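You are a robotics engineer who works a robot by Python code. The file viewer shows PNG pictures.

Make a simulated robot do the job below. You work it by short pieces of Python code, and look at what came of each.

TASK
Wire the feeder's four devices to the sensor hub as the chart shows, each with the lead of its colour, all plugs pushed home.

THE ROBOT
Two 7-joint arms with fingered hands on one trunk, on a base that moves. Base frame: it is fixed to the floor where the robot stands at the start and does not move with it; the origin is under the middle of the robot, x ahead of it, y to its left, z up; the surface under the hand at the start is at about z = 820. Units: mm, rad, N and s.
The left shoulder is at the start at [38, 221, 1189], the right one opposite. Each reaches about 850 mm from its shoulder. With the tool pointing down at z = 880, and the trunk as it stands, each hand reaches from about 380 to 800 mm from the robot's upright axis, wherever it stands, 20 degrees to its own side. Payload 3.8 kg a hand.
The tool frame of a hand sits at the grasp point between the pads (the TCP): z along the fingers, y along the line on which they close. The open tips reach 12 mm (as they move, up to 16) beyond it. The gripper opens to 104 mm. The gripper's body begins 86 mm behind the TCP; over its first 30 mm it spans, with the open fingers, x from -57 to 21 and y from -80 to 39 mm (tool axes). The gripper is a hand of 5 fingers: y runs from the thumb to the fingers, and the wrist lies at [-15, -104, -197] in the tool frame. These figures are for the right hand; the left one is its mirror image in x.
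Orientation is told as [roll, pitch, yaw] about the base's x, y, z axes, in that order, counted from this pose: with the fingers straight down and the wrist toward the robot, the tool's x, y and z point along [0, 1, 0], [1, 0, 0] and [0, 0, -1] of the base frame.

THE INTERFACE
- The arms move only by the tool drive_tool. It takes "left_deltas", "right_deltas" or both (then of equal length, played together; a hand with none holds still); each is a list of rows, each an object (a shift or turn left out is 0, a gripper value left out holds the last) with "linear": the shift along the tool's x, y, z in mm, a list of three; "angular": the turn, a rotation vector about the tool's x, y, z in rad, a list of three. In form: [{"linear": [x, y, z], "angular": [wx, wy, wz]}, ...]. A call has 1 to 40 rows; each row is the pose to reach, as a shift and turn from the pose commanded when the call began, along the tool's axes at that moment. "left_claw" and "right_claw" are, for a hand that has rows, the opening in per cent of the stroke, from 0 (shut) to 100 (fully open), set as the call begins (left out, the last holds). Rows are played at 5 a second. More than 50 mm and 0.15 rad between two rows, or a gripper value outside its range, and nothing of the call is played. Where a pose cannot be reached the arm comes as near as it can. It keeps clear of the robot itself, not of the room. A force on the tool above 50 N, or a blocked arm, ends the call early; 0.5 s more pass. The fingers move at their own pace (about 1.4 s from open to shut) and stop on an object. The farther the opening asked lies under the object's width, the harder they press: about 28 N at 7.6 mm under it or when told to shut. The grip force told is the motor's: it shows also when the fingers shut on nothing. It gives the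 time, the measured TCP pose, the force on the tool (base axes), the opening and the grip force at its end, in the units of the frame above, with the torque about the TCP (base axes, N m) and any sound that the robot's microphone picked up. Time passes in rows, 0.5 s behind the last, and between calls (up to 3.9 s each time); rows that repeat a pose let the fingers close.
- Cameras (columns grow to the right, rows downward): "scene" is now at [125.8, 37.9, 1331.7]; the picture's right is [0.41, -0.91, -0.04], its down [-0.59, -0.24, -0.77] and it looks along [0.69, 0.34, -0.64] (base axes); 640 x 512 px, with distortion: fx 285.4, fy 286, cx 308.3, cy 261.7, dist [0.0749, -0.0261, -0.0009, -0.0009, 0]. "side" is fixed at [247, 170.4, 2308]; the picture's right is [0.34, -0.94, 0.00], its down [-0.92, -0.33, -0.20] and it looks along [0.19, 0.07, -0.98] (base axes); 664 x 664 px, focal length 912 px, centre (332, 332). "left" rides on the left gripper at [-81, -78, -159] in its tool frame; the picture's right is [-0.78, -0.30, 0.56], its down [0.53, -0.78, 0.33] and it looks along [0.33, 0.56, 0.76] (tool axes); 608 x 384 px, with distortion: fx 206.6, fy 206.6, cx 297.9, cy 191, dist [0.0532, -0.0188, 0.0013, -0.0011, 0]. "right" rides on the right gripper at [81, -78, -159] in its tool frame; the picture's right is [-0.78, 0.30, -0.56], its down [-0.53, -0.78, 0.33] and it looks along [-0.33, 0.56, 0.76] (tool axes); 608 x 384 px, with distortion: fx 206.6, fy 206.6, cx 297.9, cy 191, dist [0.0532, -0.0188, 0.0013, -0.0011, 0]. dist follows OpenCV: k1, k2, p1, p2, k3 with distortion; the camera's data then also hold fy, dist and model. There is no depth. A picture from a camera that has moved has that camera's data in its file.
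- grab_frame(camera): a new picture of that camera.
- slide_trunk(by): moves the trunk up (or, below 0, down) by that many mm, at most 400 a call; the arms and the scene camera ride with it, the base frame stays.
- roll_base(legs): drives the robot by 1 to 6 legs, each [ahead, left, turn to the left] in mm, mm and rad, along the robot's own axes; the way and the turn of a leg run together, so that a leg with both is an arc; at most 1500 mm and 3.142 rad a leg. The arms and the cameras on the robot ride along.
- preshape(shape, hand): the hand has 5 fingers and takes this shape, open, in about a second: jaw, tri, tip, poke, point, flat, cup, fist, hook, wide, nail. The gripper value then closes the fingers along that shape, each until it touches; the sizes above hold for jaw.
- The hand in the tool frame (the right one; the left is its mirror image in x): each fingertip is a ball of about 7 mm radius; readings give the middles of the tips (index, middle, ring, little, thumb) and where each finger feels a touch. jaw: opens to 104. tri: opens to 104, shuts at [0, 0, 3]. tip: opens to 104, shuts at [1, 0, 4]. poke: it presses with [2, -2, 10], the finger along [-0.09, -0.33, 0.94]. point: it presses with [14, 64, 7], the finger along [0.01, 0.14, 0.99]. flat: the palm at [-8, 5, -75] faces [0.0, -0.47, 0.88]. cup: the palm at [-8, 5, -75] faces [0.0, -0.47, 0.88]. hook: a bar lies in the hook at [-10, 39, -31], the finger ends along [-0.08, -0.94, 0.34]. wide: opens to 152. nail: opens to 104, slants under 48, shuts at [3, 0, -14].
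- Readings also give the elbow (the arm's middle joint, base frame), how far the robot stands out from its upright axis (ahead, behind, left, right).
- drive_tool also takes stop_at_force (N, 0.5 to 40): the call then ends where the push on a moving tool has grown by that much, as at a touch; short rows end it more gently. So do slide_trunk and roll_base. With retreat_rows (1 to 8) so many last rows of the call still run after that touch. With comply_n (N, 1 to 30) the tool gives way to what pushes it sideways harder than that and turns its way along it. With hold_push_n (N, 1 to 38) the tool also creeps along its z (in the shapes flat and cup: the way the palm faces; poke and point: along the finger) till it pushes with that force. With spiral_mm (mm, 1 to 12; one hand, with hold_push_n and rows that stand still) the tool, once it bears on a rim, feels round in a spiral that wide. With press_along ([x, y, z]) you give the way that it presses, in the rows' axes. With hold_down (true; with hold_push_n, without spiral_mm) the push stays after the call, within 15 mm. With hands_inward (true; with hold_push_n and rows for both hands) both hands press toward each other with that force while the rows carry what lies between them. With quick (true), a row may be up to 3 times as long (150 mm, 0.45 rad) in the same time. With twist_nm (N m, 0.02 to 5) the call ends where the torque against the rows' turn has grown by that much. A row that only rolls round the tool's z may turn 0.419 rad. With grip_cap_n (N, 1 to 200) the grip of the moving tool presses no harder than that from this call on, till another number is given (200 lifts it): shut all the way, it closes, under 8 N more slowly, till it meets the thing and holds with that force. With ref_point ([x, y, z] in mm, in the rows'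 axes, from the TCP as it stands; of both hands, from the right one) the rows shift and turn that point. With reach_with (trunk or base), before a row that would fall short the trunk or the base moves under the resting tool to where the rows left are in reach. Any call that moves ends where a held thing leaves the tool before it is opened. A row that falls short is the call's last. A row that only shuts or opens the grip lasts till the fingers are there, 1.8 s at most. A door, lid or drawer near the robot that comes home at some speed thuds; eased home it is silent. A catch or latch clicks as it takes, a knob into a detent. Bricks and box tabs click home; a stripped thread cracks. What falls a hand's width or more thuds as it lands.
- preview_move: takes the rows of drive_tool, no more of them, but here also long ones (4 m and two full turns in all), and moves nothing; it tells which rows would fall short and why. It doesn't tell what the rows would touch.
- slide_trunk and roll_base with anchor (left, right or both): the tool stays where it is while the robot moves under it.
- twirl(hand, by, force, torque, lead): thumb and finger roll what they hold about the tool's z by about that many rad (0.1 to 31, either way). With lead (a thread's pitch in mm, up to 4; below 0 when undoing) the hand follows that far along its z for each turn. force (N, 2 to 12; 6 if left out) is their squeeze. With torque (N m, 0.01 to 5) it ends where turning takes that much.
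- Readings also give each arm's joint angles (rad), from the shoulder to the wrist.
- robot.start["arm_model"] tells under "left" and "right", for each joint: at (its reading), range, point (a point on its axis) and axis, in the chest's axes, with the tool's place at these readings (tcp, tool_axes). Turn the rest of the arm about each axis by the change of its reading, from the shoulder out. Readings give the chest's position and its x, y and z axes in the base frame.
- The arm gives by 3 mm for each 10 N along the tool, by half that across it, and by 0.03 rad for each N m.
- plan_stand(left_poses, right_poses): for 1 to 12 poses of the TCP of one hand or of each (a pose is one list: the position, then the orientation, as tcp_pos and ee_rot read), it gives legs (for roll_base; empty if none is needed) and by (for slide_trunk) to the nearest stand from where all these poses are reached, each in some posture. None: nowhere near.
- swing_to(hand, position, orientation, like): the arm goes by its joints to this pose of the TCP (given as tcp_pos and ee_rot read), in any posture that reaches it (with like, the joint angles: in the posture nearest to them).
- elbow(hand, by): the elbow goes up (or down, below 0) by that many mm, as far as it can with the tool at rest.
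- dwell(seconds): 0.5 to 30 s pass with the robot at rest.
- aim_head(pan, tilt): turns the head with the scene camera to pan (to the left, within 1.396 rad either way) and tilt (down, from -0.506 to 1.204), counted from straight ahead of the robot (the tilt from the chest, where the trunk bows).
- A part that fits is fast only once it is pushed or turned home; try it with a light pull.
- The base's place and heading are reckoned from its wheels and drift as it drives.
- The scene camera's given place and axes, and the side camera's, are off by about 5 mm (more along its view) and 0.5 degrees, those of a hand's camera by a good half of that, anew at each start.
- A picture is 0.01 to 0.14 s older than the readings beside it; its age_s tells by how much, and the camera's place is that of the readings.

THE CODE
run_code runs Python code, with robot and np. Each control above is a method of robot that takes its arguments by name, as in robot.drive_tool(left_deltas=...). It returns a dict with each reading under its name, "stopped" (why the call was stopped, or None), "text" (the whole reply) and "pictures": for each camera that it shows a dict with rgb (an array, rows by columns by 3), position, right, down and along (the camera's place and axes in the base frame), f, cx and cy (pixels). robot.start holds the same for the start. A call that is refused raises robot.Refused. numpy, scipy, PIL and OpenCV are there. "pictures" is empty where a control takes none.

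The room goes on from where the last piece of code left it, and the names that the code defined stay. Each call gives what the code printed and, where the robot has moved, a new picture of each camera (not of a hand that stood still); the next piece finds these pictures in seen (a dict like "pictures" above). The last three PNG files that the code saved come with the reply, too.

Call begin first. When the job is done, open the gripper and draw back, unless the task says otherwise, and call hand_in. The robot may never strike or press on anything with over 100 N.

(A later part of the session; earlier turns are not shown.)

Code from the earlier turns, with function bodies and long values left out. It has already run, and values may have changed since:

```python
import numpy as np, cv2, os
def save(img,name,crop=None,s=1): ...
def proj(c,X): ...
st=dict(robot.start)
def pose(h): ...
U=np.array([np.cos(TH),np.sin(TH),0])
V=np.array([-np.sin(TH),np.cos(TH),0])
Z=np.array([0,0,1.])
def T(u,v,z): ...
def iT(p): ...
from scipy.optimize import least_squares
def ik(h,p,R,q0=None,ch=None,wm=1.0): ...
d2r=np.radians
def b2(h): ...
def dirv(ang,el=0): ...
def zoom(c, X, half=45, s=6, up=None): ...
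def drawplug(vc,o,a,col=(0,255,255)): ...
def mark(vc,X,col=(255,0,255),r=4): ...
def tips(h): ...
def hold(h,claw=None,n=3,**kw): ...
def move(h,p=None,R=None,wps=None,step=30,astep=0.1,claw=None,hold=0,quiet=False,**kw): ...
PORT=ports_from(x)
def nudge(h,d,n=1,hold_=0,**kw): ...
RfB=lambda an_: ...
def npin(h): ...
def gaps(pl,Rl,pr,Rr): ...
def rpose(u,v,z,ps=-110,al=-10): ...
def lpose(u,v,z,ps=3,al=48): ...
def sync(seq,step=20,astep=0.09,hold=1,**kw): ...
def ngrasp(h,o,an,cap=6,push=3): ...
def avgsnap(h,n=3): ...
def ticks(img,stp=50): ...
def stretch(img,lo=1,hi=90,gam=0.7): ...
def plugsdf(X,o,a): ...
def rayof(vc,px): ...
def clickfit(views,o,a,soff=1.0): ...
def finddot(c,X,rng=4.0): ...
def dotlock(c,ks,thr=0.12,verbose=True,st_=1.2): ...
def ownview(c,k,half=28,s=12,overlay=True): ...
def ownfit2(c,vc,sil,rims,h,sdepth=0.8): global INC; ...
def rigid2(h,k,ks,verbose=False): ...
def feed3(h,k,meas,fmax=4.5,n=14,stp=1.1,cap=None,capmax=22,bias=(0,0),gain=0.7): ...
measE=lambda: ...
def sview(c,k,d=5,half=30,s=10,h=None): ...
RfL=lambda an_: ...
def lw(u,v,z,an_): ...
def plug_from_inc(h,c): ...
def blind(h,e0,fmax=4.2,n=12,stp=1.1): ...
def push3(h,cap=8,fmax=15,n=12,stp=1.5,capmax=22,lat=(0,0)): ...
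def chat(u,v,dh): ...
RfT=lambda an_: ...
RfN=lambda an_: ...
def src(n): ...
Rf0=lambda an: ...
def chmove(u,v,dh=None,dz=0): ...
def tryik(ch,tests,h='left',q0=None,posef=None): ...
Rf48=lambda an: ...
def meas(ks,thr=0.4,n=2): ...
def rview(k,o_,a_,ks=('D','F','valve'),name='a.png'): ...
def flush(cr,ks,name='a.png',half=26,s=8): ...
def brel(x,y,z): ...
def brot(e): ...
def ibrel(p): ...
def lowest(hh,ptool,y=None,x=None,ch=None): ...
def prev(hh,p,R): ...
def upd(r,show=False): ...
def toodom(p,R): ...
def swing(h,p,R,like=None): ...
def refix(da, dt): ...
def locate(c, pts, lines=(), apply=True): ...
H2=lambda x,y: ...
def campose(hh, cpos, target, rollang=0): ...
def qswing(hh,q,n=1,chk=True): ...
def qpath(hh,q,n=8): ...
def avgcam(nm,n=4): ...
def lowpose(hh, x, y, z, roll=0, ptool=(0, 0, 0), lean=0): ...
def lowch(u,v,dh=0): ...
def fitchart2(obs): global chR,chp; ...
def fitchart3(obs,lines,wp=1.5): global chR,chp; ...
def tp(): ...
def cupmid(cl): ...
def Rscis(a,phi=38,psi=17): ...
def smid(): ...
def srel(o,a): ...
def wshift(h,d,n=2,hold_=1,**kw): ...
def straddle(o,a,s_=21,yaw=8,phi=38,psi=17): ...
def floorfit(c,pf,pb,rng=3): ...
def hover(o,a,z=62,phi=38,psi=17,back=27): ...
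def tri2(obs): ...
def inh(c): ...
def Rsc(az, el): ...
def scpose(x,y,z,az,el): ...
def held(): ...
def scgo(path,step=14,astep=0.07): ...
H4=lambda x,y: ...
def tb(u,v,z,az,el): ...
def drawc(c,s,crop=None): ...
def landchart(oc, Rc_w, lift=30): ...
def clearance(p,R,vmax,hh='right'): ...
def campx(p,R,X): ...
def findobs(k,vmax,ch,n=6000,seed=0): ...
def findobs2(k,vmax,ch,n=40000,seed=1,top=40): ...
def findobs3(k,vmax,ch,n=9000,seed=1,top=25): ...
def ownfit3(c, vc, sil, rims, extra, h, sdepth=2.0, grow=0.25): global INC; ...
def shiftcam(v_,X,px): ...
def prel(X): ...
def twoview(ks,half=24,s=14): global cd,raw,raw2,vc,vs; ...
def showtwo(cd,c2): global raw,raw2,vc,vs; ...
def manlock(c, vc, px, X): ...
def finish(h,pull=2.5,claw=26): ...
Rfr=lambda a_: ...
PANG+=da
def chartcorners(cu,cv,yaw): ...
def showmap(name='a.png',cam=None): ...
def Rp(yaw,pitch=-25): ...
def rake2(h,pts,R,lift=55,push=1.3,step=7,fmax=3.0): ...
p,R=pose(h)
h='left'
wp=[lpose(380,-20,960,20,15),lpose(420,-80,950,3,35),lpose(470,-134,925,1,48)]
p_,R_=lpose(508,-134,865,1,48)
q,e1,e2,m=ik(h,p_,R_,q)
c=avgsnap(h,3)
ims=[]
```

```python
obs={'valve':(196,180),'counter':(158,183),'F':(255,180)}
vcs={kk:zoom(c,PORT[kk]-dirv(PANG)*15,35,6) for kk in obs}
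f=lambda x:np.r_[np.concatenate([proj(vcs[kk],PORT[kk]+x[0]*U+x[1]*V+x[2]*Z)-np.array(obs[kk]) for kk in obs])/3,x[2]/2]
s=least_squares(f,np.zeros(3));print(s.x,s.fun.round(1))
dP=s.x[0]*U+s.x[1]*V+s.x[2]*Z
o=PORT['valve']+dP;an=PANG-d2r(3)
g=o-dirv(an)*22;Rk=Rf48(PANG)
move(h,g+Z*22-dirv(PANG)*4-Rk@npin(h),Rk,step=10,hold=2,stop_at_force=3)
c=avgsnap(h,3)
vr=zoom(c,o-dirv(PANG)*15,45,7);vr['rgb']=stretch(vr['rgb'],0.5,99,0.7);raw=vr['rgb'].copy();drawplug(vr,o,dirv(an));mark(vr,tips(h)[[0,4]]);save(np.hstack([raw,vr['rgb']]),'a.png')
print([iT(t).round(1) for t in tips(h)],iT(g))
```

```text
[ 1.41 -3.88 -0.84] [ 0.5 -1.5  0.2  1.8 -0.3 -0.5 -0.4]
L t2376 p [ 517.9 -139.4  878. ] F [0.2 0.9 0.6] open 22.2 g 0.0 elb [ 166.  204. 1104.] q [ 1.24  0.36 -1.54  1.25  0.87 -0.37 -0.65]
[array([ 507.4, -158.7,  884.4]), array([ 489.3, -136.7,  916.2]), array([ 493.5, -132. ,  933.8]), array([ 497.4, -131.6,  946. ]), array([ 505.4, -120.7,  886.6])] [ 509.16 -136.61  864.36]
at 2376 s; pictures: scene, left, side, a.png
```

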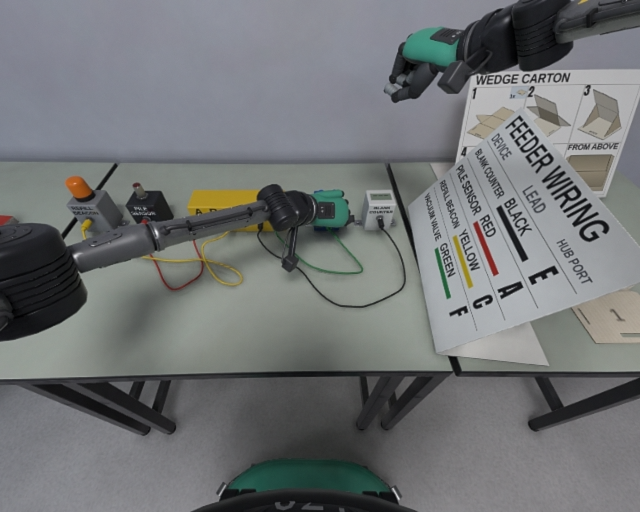

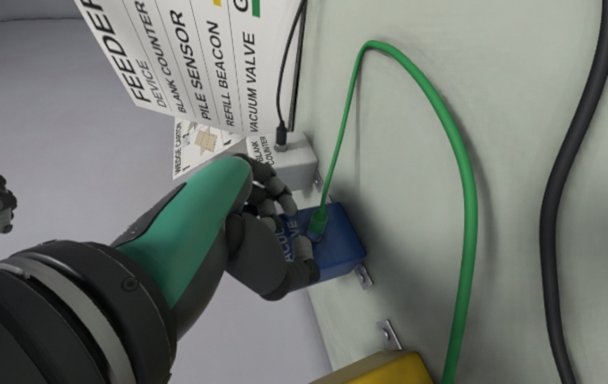

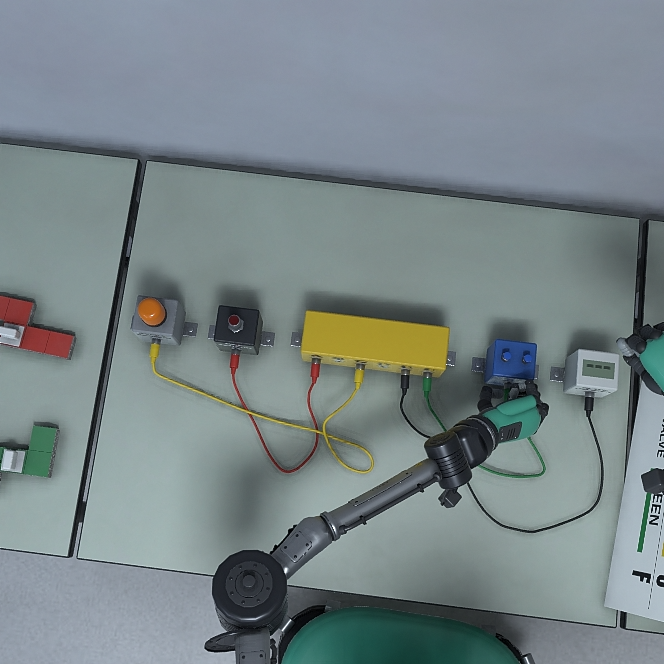

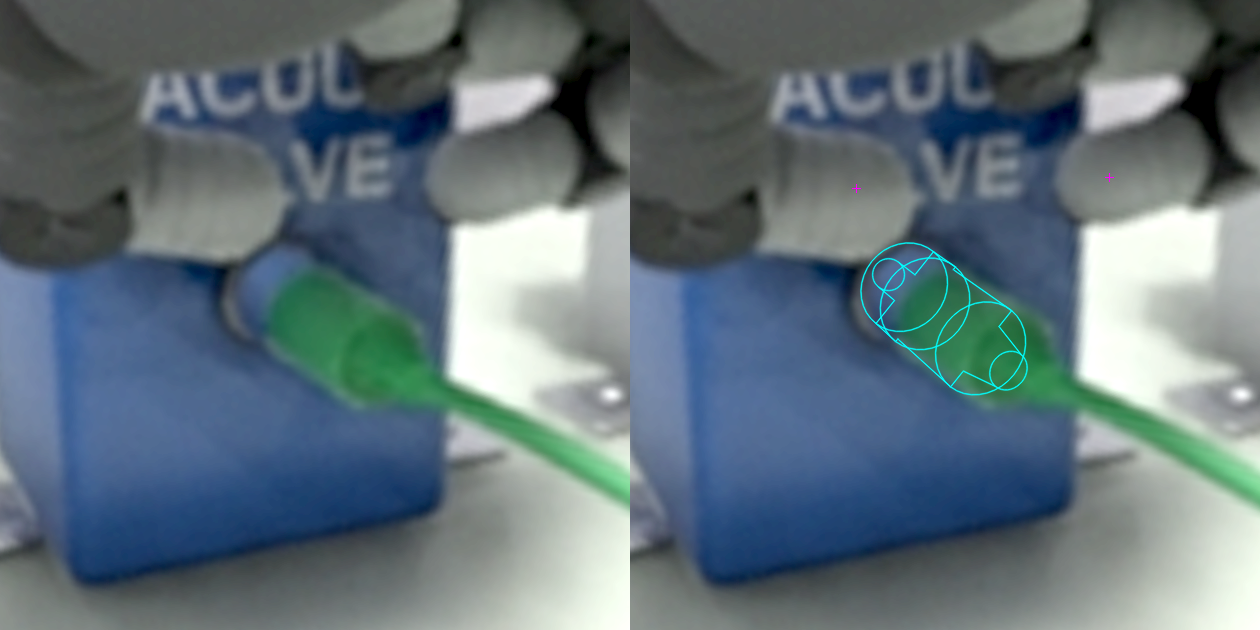

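```python
an=PANG+d2r(4)
g=o-dirv(PANG)*22.5-V*0.6
m=tips(h)[[0,4]].mean(0);p,R=pose(h)
move(h,p+(g-m),Rk,step=3,hold=2,stop_at_force=2.5)
c=avgsnap(h,3)
vr=zoom(c,o-dirv(PANG)*15,45,7);vr['rgb']=stretch(vr['rgb'],0.5,99,0.7);raw=vr['rgb'].copy();drawplug(vr,o,dirv(an));mark(vr,tips(h)[[0,4]]);save(np.hstack([raw,vr['rgb']]),'a.png')
print([iT(t).round(1) for t in tips(h)],iT(g),st.get('left_touch'))
```

```text
L t2378 p [ 518.4 -136.9  856.4] F [-0.4 -0.9  0.1] open 22.2 g 0.2 elb [ 167.  198. 1095.] q [ 1.2   0.34 -1.55  1.19  0.86 -0.32 -0.66]
[array([ 507.9, -156.2,  862.6]), array([ 489.4, -134.3,  894.3]), array([ 493.5, -129.7,  912.1]), array([ 497.2, -129.4,  924.2]), array([ 505.8, -118.3,  865. ])] [ 508.65 -138.37  864.36] [[-5.0, 3.8, 11.2], None, None, None, None]
at 2378 s; pictures: scene, left, side, a.png
```

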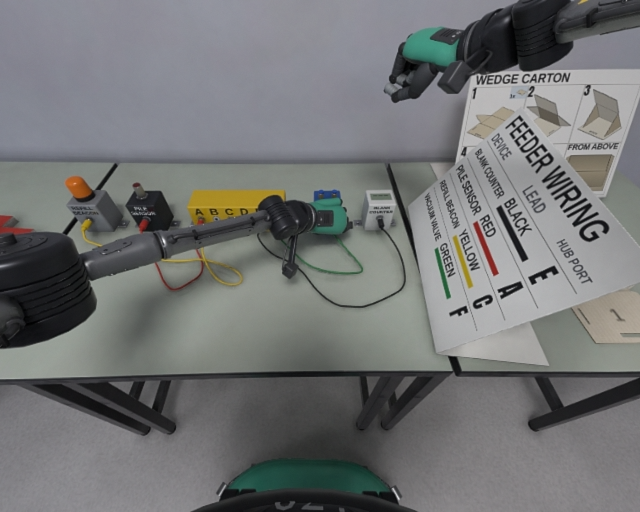

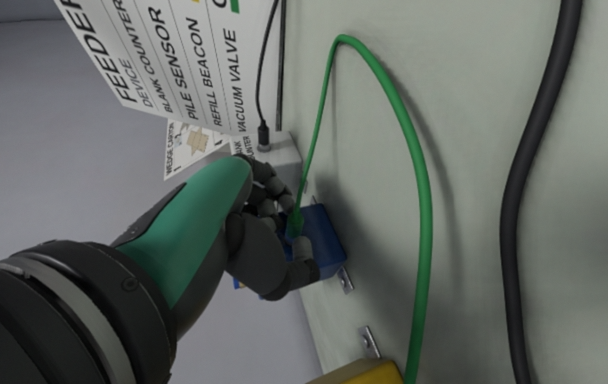

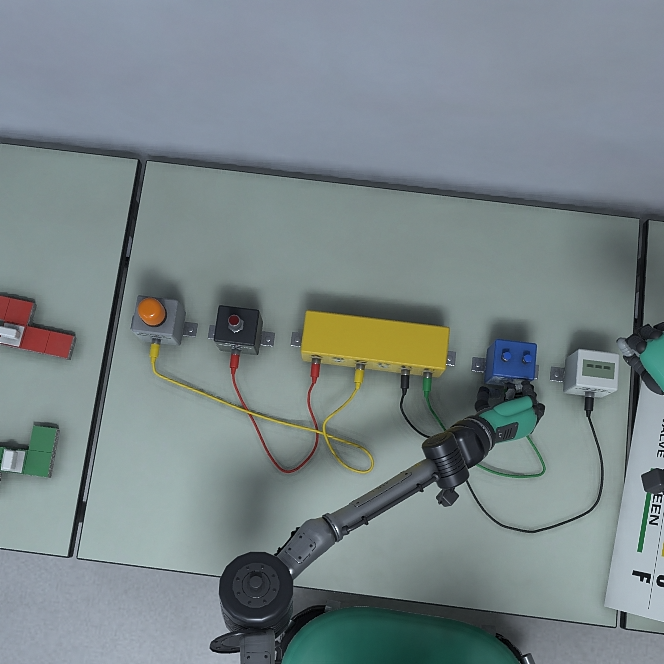

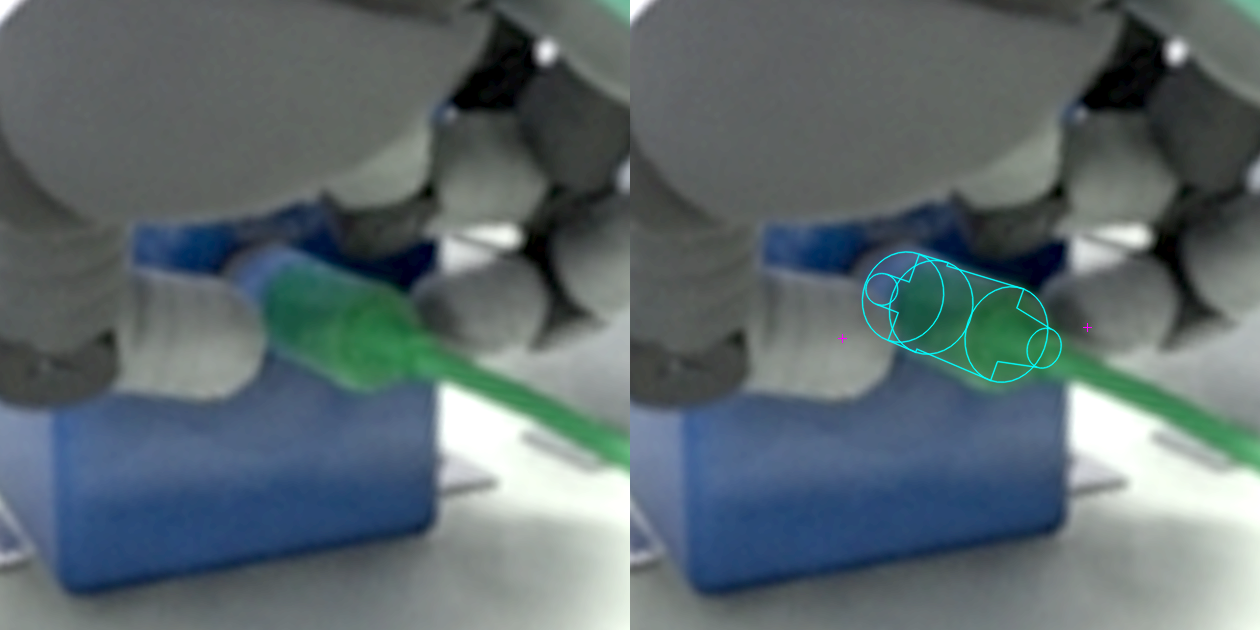

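```python
r=hold(h,None,3);print([l for l in r['text'].split('\n') if 'touch' in l or 'force' in l.lower()][:6])
r=hold(h,0,8,grip_cap_n=8);b2(h);print(st.get('left_touch'),iT(st['left_mean force']).round(1))
print([iT(t).round(1) for t in tips(h)[[0,4]]])
c=avgsnap(h,3)
vr=zoom(c,o-dirv(PANG)*15,45,7);vr['rgb']=stretch(vr['rgb'],0.5,99,0.7);raw=vr['rgb'].copy();drawplug(vr,o,dirv(PANG));mark(vr,tips(h)[[0,4]]);save(np.hstack([raw,vr['rgb']]),'a.png')
```

```text
['left_wrist_force: [0.4, -0.7, -1.0]', 'left_mean force: [0.62, -0.07, 0.07]', 'left_gripper_force: 0.0', 'right_wrist_force: [0.3, 0.2, -0.1]', 'right_mean force: [0.08, 0.13, 0.11]', 'right_gripper_force: 0.0']
L t2381 p [ 518.2 -136.6  856.4] F [ 0.6 -2.3  0.8] open 8.4 g 8.3 elb [ 165.  194. 1094.] q [ 1.2   0.34 -1.55  1.2   0.86 -0.32 -0.66]
[[-1.0, 6.0, -11.3], None, None, None, [-2.0, -7.5, -14.2]] [ 0.6 -0.9 -0. ]
[array([ 507.1, -148.7,  863.4]), array([ 505.3, -123.7,  865.5])]
at 2381 s; pictures: scene, left, side, a.png
```

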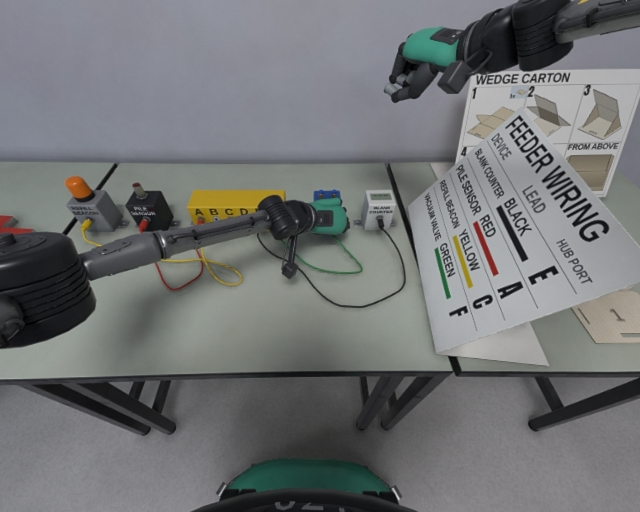

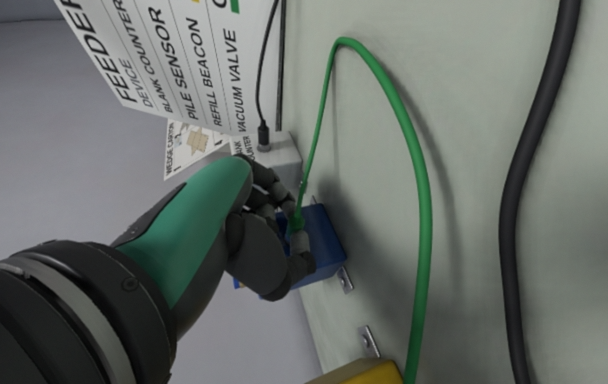

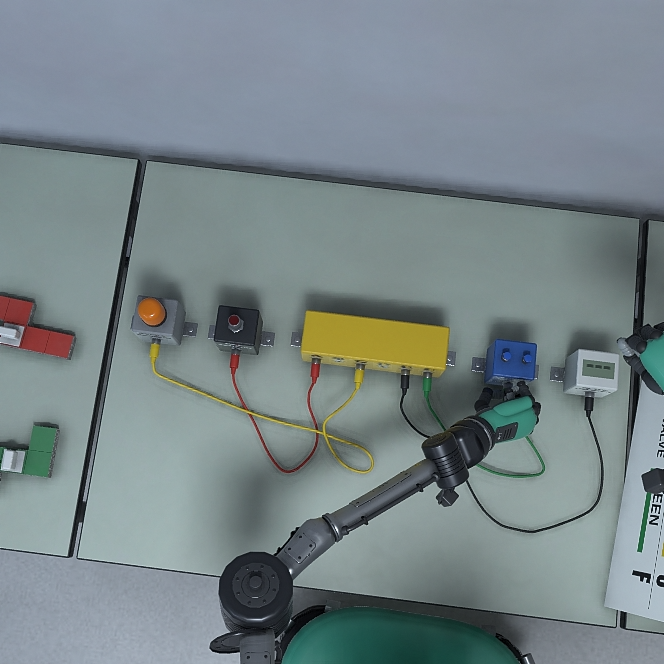

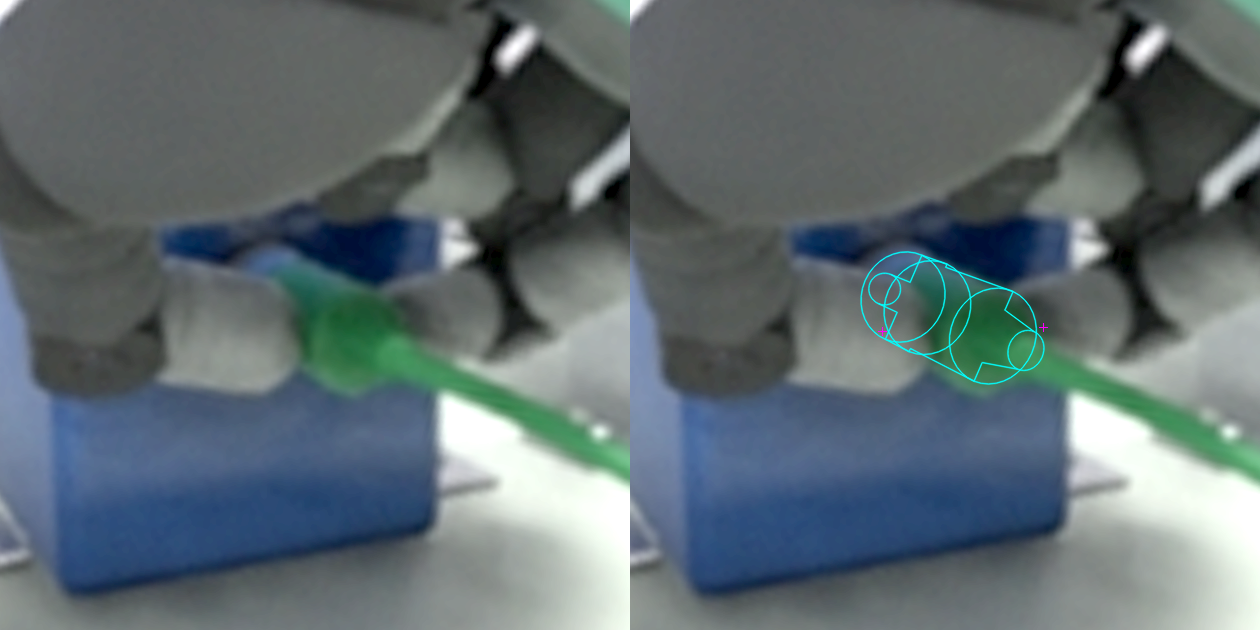

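```python
nudge(h,(0,-0.3,-0.4),1,2)
ok,F=push3(h,cap=8,fmax=12,n=10,stp=1.2,capmax=22)
c=avgsnap(h,3)
vr=zoom(c,o-dirv(PANG)*15,45,7);vr['rgb']=stretch(vr['rgb'],0.5,99,0.7);raw=vr['rgb'].copy();drawplug(vr,o,dirv(PANG));mark(vr,tips(h)[[0,4]]);save(np.hstack([raw,vr['rgb']]),'a.png')
```

```text
t2382 p [ 518.4 -136.9  856.1] F [ 0. -1.  0.] open 8.4 g 8.4 [[-0.9, 5.6, -11.2], None, None, None, [-2.3, -7.5, -14.8]]
  t2383 p [ 518.5 -136.8  856.2] F [-1.7 -1.6  0.2] open 8.4 g 7.6 [[-1.1, 6.1, -10.6], None, None, None, [-1.6, -7.9, -15.3]]
  t2383 p [ 520.  -138.1  855.7] F [-3.5 -1.1 -0.3] open 8.9 g 7.5 [[-0.7, 6.1, -11.8], None, None, None, [-1.6, -7.5, -14.9]]
  t2384 p [ 520.1 -138.3  855.7] F [-4.3 -1.8 -0.3] open 8.9 g 10.1 [[-0.7, 5.7, -10.6], None, None, None, [-1.8, -7.6, -13.7]]
  t2385 p [ 521.8 -137.7  855.9] F [-6.  -1.3  0.1] open 9.0 g 10.0 [[-1.8, 6.3, -10.8], None, None, None, [-2.7, -7.8, -13.9]]
  t2385 p [ 522.1 -136.6  853.7] F [-8.4 -1.6  0.2] open 9.2 g 13.1 [[0.1, 4.8, -10.5], None, None, None, [-2.1, -8.2, -13.8]]
  t2386 p [ 522.7 -138.6  854.7] F [-9.4 -1.2  0.3] open 9.3 g 16.1 [[-0.8, 5.2, -10.6], None, None, None, [-2.5, -8.2, -13.3]]
  t2387 p [ 523.3 -138.2  853.8] F [-10.1  -1.7  -0.2] open 9.1 g 17.4 [[0.7, 4.1, -10.6], None, None, None, [-1.7, -8.3, -12.5]]
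  t2388 p [ 523.7 -138.4  853.8] F [-11.6  -0.9   0.1] open 9.6 g 17.7 [[-0.3, 5.1, -11.5], None, None, None, [-2.5, -8.7, -12.9]]
  t2388 p [ 526.4 -137.2  855.8] F [-12.2  -1.1  -0.1] open 9.1 g 21.5 [[-1.6, 4.4, -12.0], None, None, None, [-2.7, -6.4, -14.4]]
  give up
 push3 snap False cap 21
at 2388 s; pictures: scene, left, side, a.png
```

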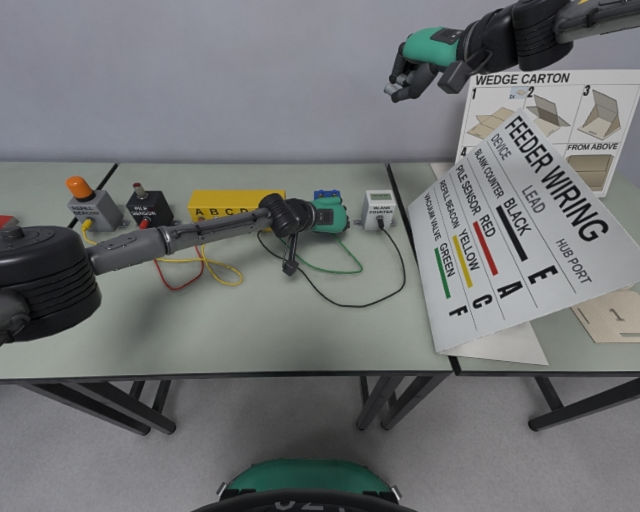

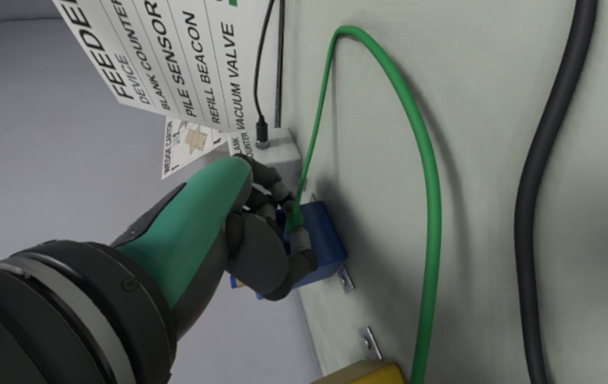

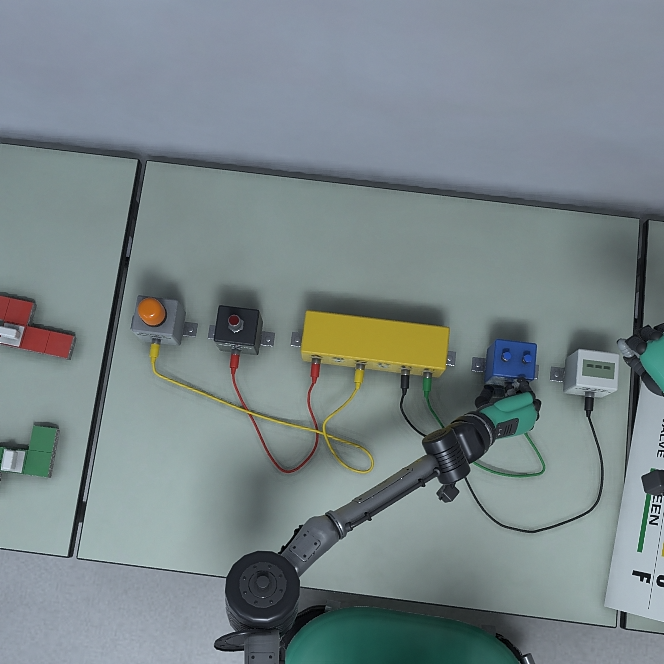

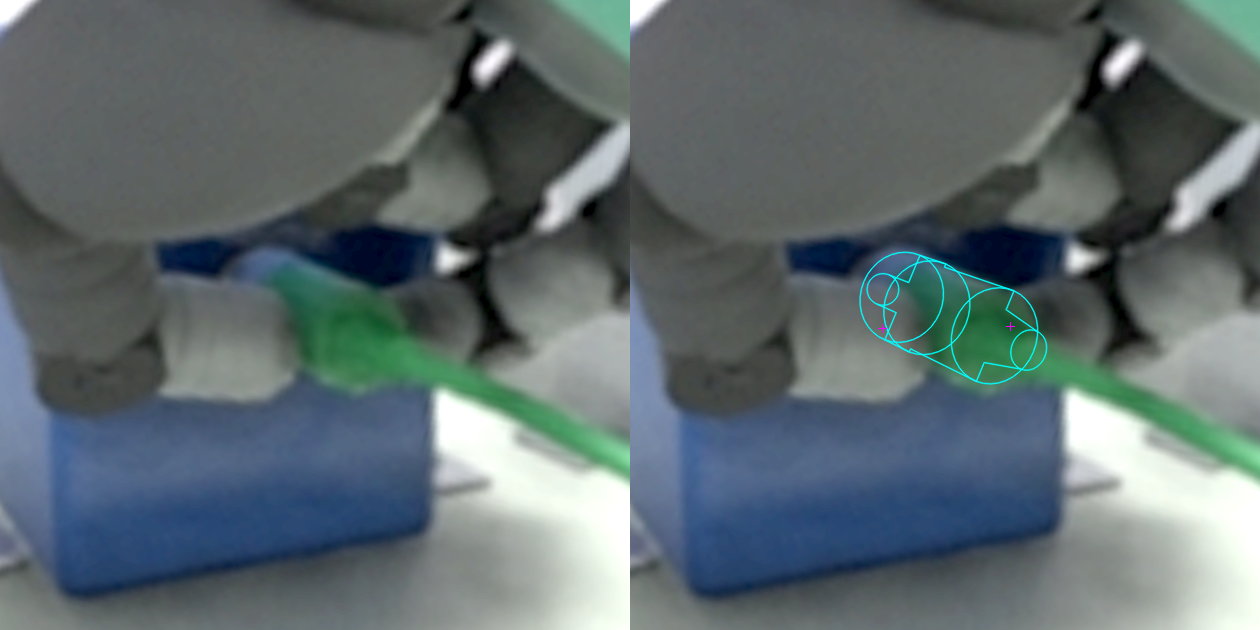

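```python
r,F=nudge(h,(1.2,0,0),1,3,left_claw=0,grip_cap_n=26)
if F[0]>-14: r,F=nudge(h,(1.2,0,0),1,3)
print([iT(t).round(1) for t in tips(h)[[0,4]]])
for i in range(14):
    r,F=nudge(h,(-1.5 if F[0]<-2 else -1.0,0,0),1,2)
    if F[0]>3.0:break
print('pull',F)
```

```text
t2389 p [ 526.1 -137.3  855.4] F [-13.   -0.7   0. ] open 8.6 g 25.8 [[-0.7, 5.5, -11.2], None, None, None, [-1.8, -7.4, -15.2]]
  t2390 p [ 525.6 -137.   853.9] F [-14.1   0.1  -0. ] open 8.6 g 26.0 [[-1.2, 5.3, -10.7], None, None, None, [-2.8, -6.9, -14.9]]
[array([ 513.2, -147. ,  860.3]), array([ 510.6, -125.8,  862.6])]
  t2391 p [ 525.5 -137.1  853.8] F [-13.   -0.4  -0.1] open 8.7 g 26.1 [[-1.3, 4.8, -10.7], None, None, None, [-2.2, -6.6, -14.9]]
  t2391 p [ 525.2 -137.1  854. ] F [-11.2  -0.7  -0.3] open 8.6 g 25.7 [[-1.3, 5.4, -11.1], None, None, None, [-1.6, -7.0, -15.2]]
  t2392 p [ 524.8 -137.6  853.7] F [-6.7 -1.4  0.1] open 7.8 g 26.2 [[0.1, 5.0, -10.0], None, None, None, [-2.2, -7.1, -14.4]]
  t2393 p [ 524.6 -135.5  854. ] F [-4.  -0.8  0.1] open 7.5 g 25.9 [[-1.9, 5.2, -13.4], None, None, None, [-0.1, -7.2, -16.2]]
  t2394 p [ 524.4 -135.8  853.8] F [-2.5  0.2  0.1] open 7.5 g 26.0 [[-1.6, 5.6, -14.0], None, None, None, [0.3, -7.4, -17.2]]
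  t2395 p [ 524.  -136.   854.5] F [-1.6 -0.8 -0.4] open 7.1 g 11.3 [[-2.9, 4.8, -14.9], None, None, None, [-1.0, -8.0, -17.5]]
  t2397 p [ 522.9 -135.7  854.9] F [ 0.4 -0.9 -0.2] open 6.0 g 19.4 [[-0.7, 4.4, -12.9], None, None, None, [-1.2, -8.5, -16.3]]
  t2398 p [ 521.4 -135.9  853.9] F [-0.5 -0.6 -4.3] open 0.0 g 26.4 [[-4.2, -1.0, -11.8], [4.6, 1.3, -32.5], None, None, [-4.0, -3.1, -12.8]]
  t2399 p [ 521.  -135.4  853.8] F [-3.4  0.7 -4.4] open 0.0 g 25.5 []
  t2399 p [ 519.9 -136.1  854.6] F [-1.4 -0.5 -4.5] open 0.0 g 25.9 []
  t2400 p [ 520.1 -135.   855.9] F [ 1.1 -0.2 -4.9] open 0.0 g 26.0 []
  t2401 p [ 519.1 -135.7  854.1] F [ 1.3  1.5 -2.4] open 0.0 g 26.1 []
  t2402 p [ 518.1 -136.6  854.5] F [ 1.9  2.  -1.8] open 0.0 g 25.5 []
  t2403 p [ 516.  -134.9  855.7] F [ 2.3  1.7 -1.1] open 0.0 g 25.8 []
pull [ 2.26  1.7  -1.1 ]
at 2403 s; pictures: scene, left, side
```

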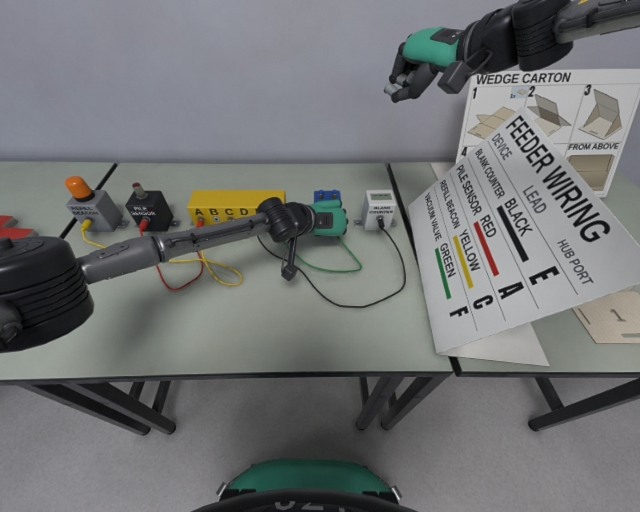

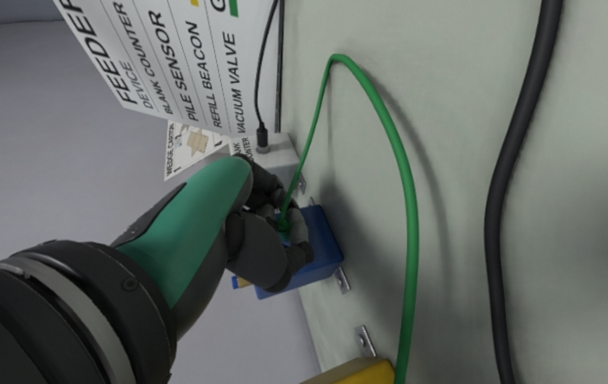

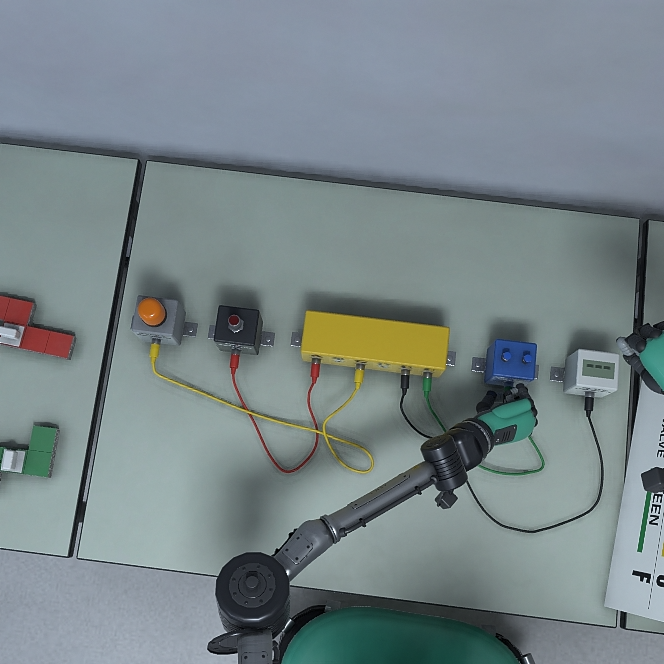

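```python
hold(h,26,6);b2(h)
c=avgsnap(h,3)
vr=zoom(c,o-dirv(PANG)*15,45,7);vr['rgb']=stretch(vr['rgb'],0.5,99,0.7);raw=vr['rgb'].copy();drawplug(vr,o,dirv(PANG));mark(vr,tips(h)[[0,4]]);save(np.hstack([raw,vr['rgb']]),'a.png')
print([iT(t).round(1) for t in tips(h)[[0,4]]])
```

```text
L t2405 p [ 514.3 -136.9  855. ] F [-0.4 -0.8 -0.3] open 27.7 g 0.0 elb [ 163.  201. 1090.] q [ 1.19  0.35 -1.53  1.22  0.82 -0.34 -0.64]
[array([ 503. , -157.4,  862.7]), array([ 500.9, -116.7,  864.6])]
at 2405 s; pictures: scene, left, side, a.png
```

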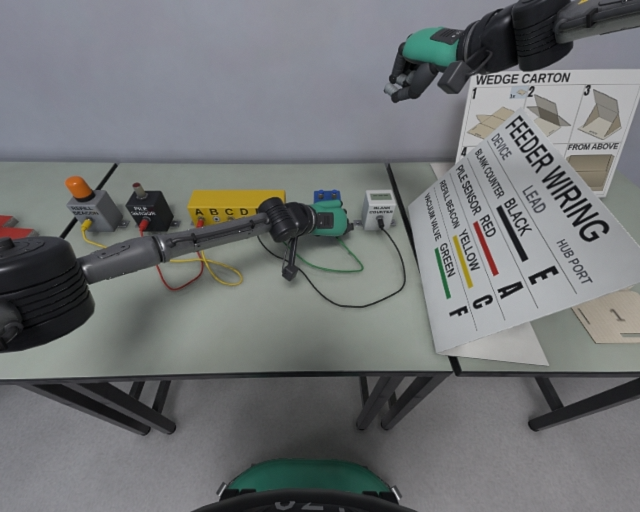

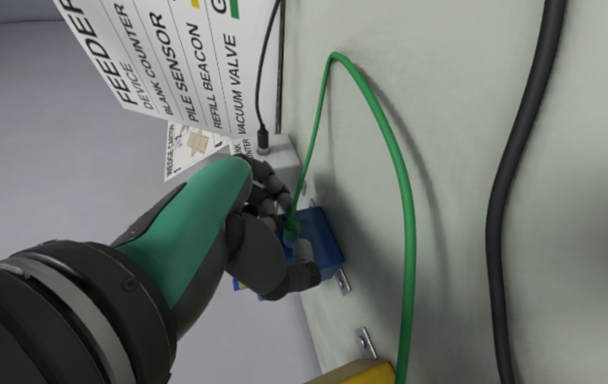

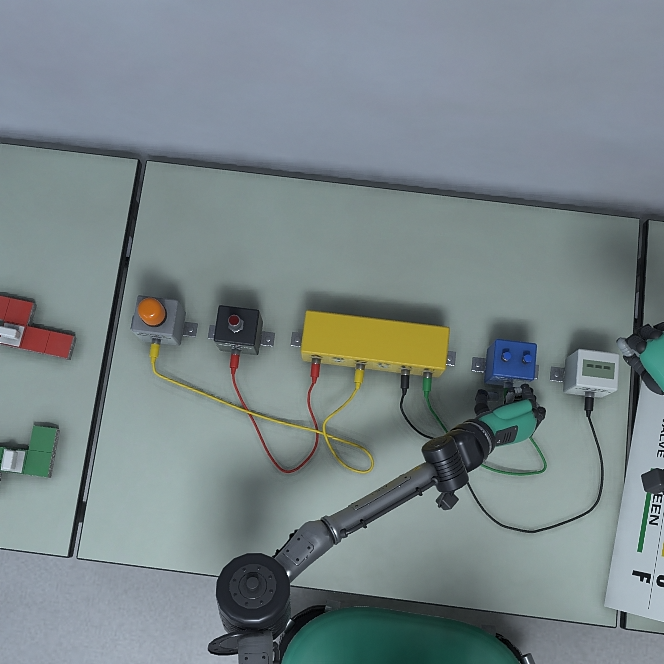

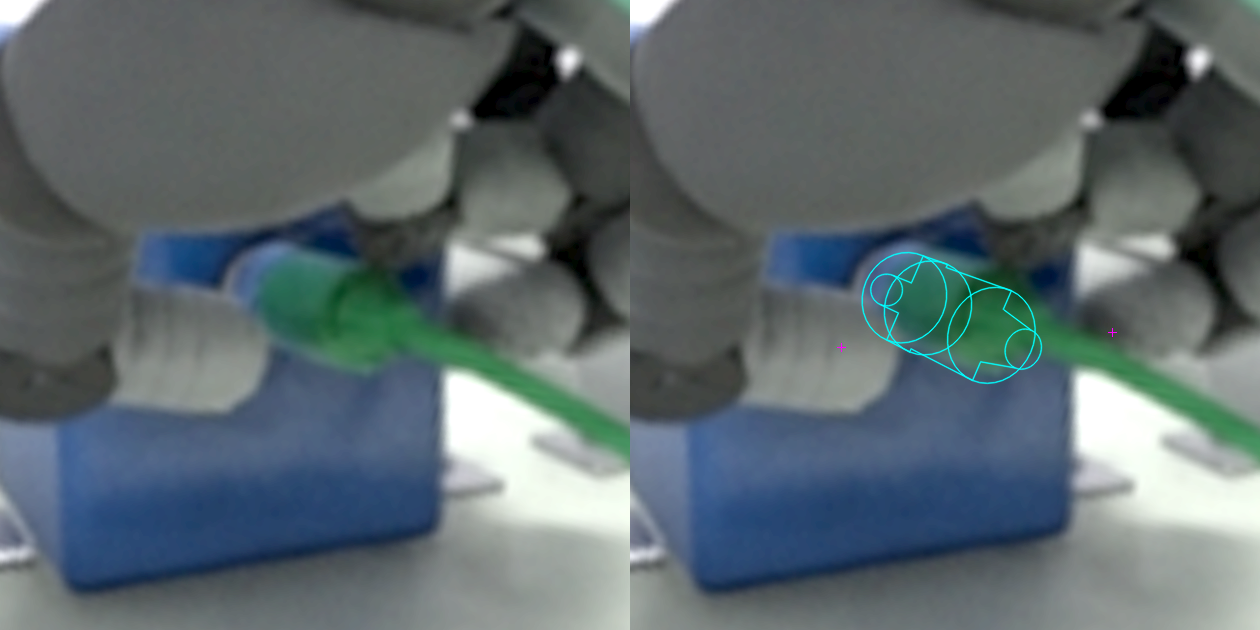

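```python
def mid(h): return tips(h)[[0,4]].mean(0)
def look(name='a.png',o_=None):
    o_=o if o_ is None else o_
    c=avgsnap(h,3)
    vr=zoom(c,o_-dirv(PANG)*15,45,7);vr['rgb']=stretch(vr['rgb'],0.5,99,0.7);raw=vr['rgb'].copy();drawplug(vr,o_,dirv(PANG));mark(vr,tips(h)[[0,4]]);save(np.hstack([raw,vr['rgb']]),name);return c
hold(h,22,3)
tg=T(507.5,-137.5,866.0)
for i in range(2):
    d=tg-mid(h);wshift(h,d,2,2)
print(iT(mid(h)).round(1))
r=hold(h,0,8,grip_cap_n=8);b2(h);print(st.get('left_touch'),iT(st['left_mean force']).round(1))
print([iT(t).round(1) for t in tips(h)[[0,4]]])
c=look()
```

```text
[ 508.9 -138.7  865.7]
L t2411 p [ 520.9 -136.6  856.7] F [-1.  -2.1  0.4] open 9.8 g 8.1 elb [ 165.  195. 1093.] q [ 1.21  0.34 -1.54  1.19  0.86 -0.32 -0.67]
[[-1.0, 5.7, -10.2], None, None, None, [-2.9, -7.7, -15.5]] [-0.2 -0.6  0.1]
[array([ 508.5, -147.3,  863.6]), array([ 506.7, -123.5,  864.8])]
at 2411 s; pictures: scene, left, side, a.png
```

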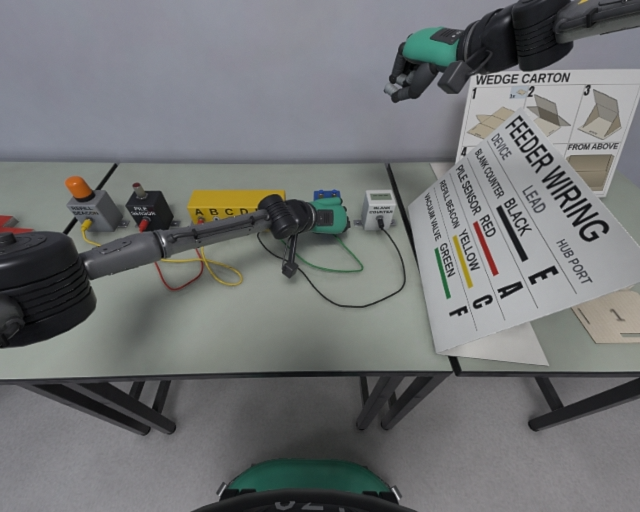

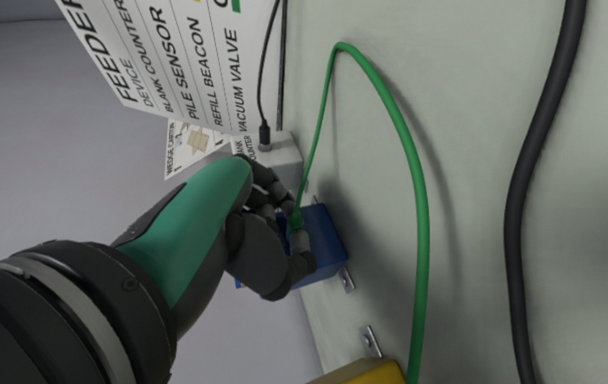

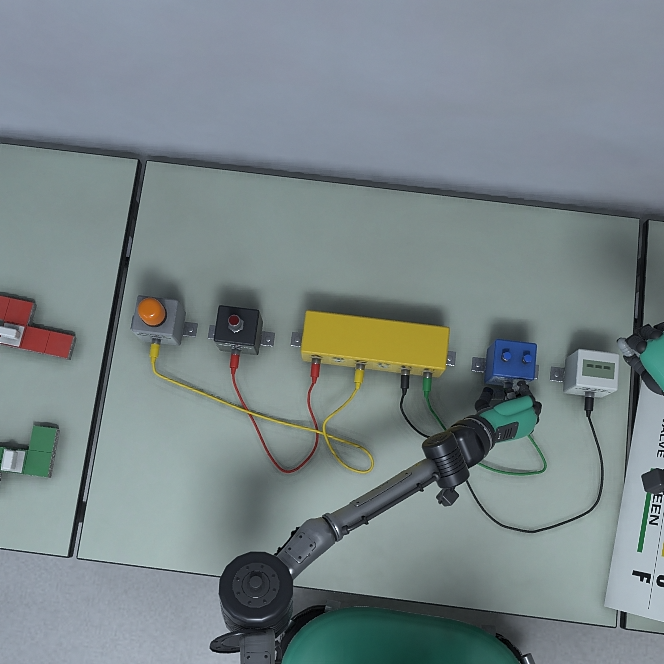

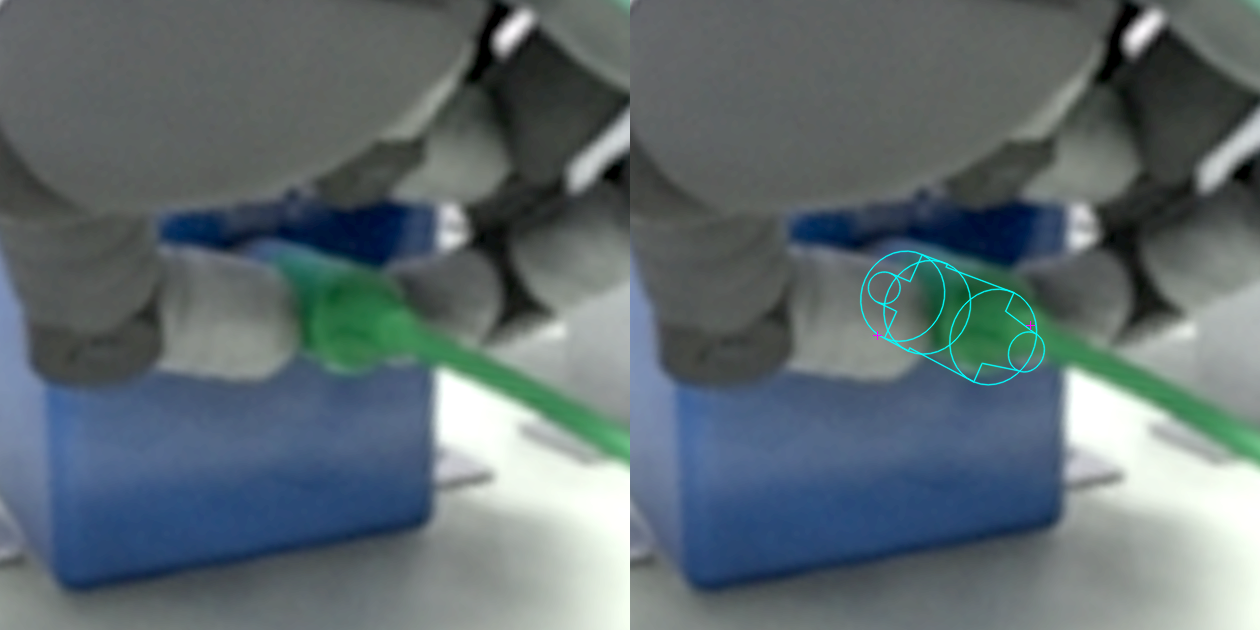

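```python
r,F=nudge(h,(0,-0.4,-1.0),1,2)
cap=8
for i in range(9):
    want=min(18,max(cap,round(-F[0]*1.3+5)));kw={}
    if want>=cap+2: cap=want;kw={'left_claw':0,'grip_cap_n':cap}
    r,F=nudge(h,(1.3,0,0.15),1,2,**kw)
    if F[0]<-10.5 or st['left_opening']<7.5 or np.hypot(F[1],F[2])>3:break
c=look()
print([iT(t).round(1) for t in tips(h)[[0,4]]])
```

```text
t2412 p [ 521.  -136.6  856.5] F [-0.6 -0.6  0.1] open 9.8 g 8.0 [[-0.6, 5.5, -12.2], None, None, None, [-3.0, -7.9, -14.9]]
  t2412 p [ 520.8 -137.3  857.8] F [-2.3 -0.1 -0.5] open 9.8 g 7.9 [[-1.2, 5.8, -12.4], None, None, None, [-1.7, -7.5, -15.3]]
  t2413 p [ 521.2 -137.2  858. ] F [-4.  -0.6  0.3] open 9.6 g 8.3 [[-0.9, 5.9, -11.3], None, None, None, [-2.5, -7.7, -14.3]]
  t2414 p [ 521.1 -136.9  856.6] F [-4.8 -1.1  0. ] open 10.5 g 9.5 [[0.1, 6.4, -11.0], None, None, None, [-3.2, -8.2, -15.0]]
  t2415 p [ 521.4 -137.2  856.4] F [-6.8 -1.7  0.1] open 10.6 g 9.8 [[0.1, 6.2, -10.2], None, None, None, [-3.2, -8.0, -14.7]]
  t2415 p [ 523.  -138.2  856.4] F [-7.9 -0.7 -0.4] open 10.5 g 14.2 [[-0.7, 6.0, -12.3], None, None, None, [-2.3, -7.9, -14.2]]
  t2416 p [ 524.8 -137.4  856.3] F [-9.1 -1.7 -0.2] open 10.5 g 13.9 [[-1.2, 5.9, -10.4], None, None, None, [-2.0, -7.6, -14.3]]
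  t2417 p [ 525.5 -138.2  857. ] F [-11.1  -0.6   0.2] open 10.2 g 17.4 [[-0.1, 5.9, -11.9], None, None, None, [-2.8, -6.8, -14.2]]
[array([ 512.1, -149.3,  864.3]), array([ 509.9, -124.7,  863.5])]
at 2417 s; pictures: scene, left, side, a.png
```

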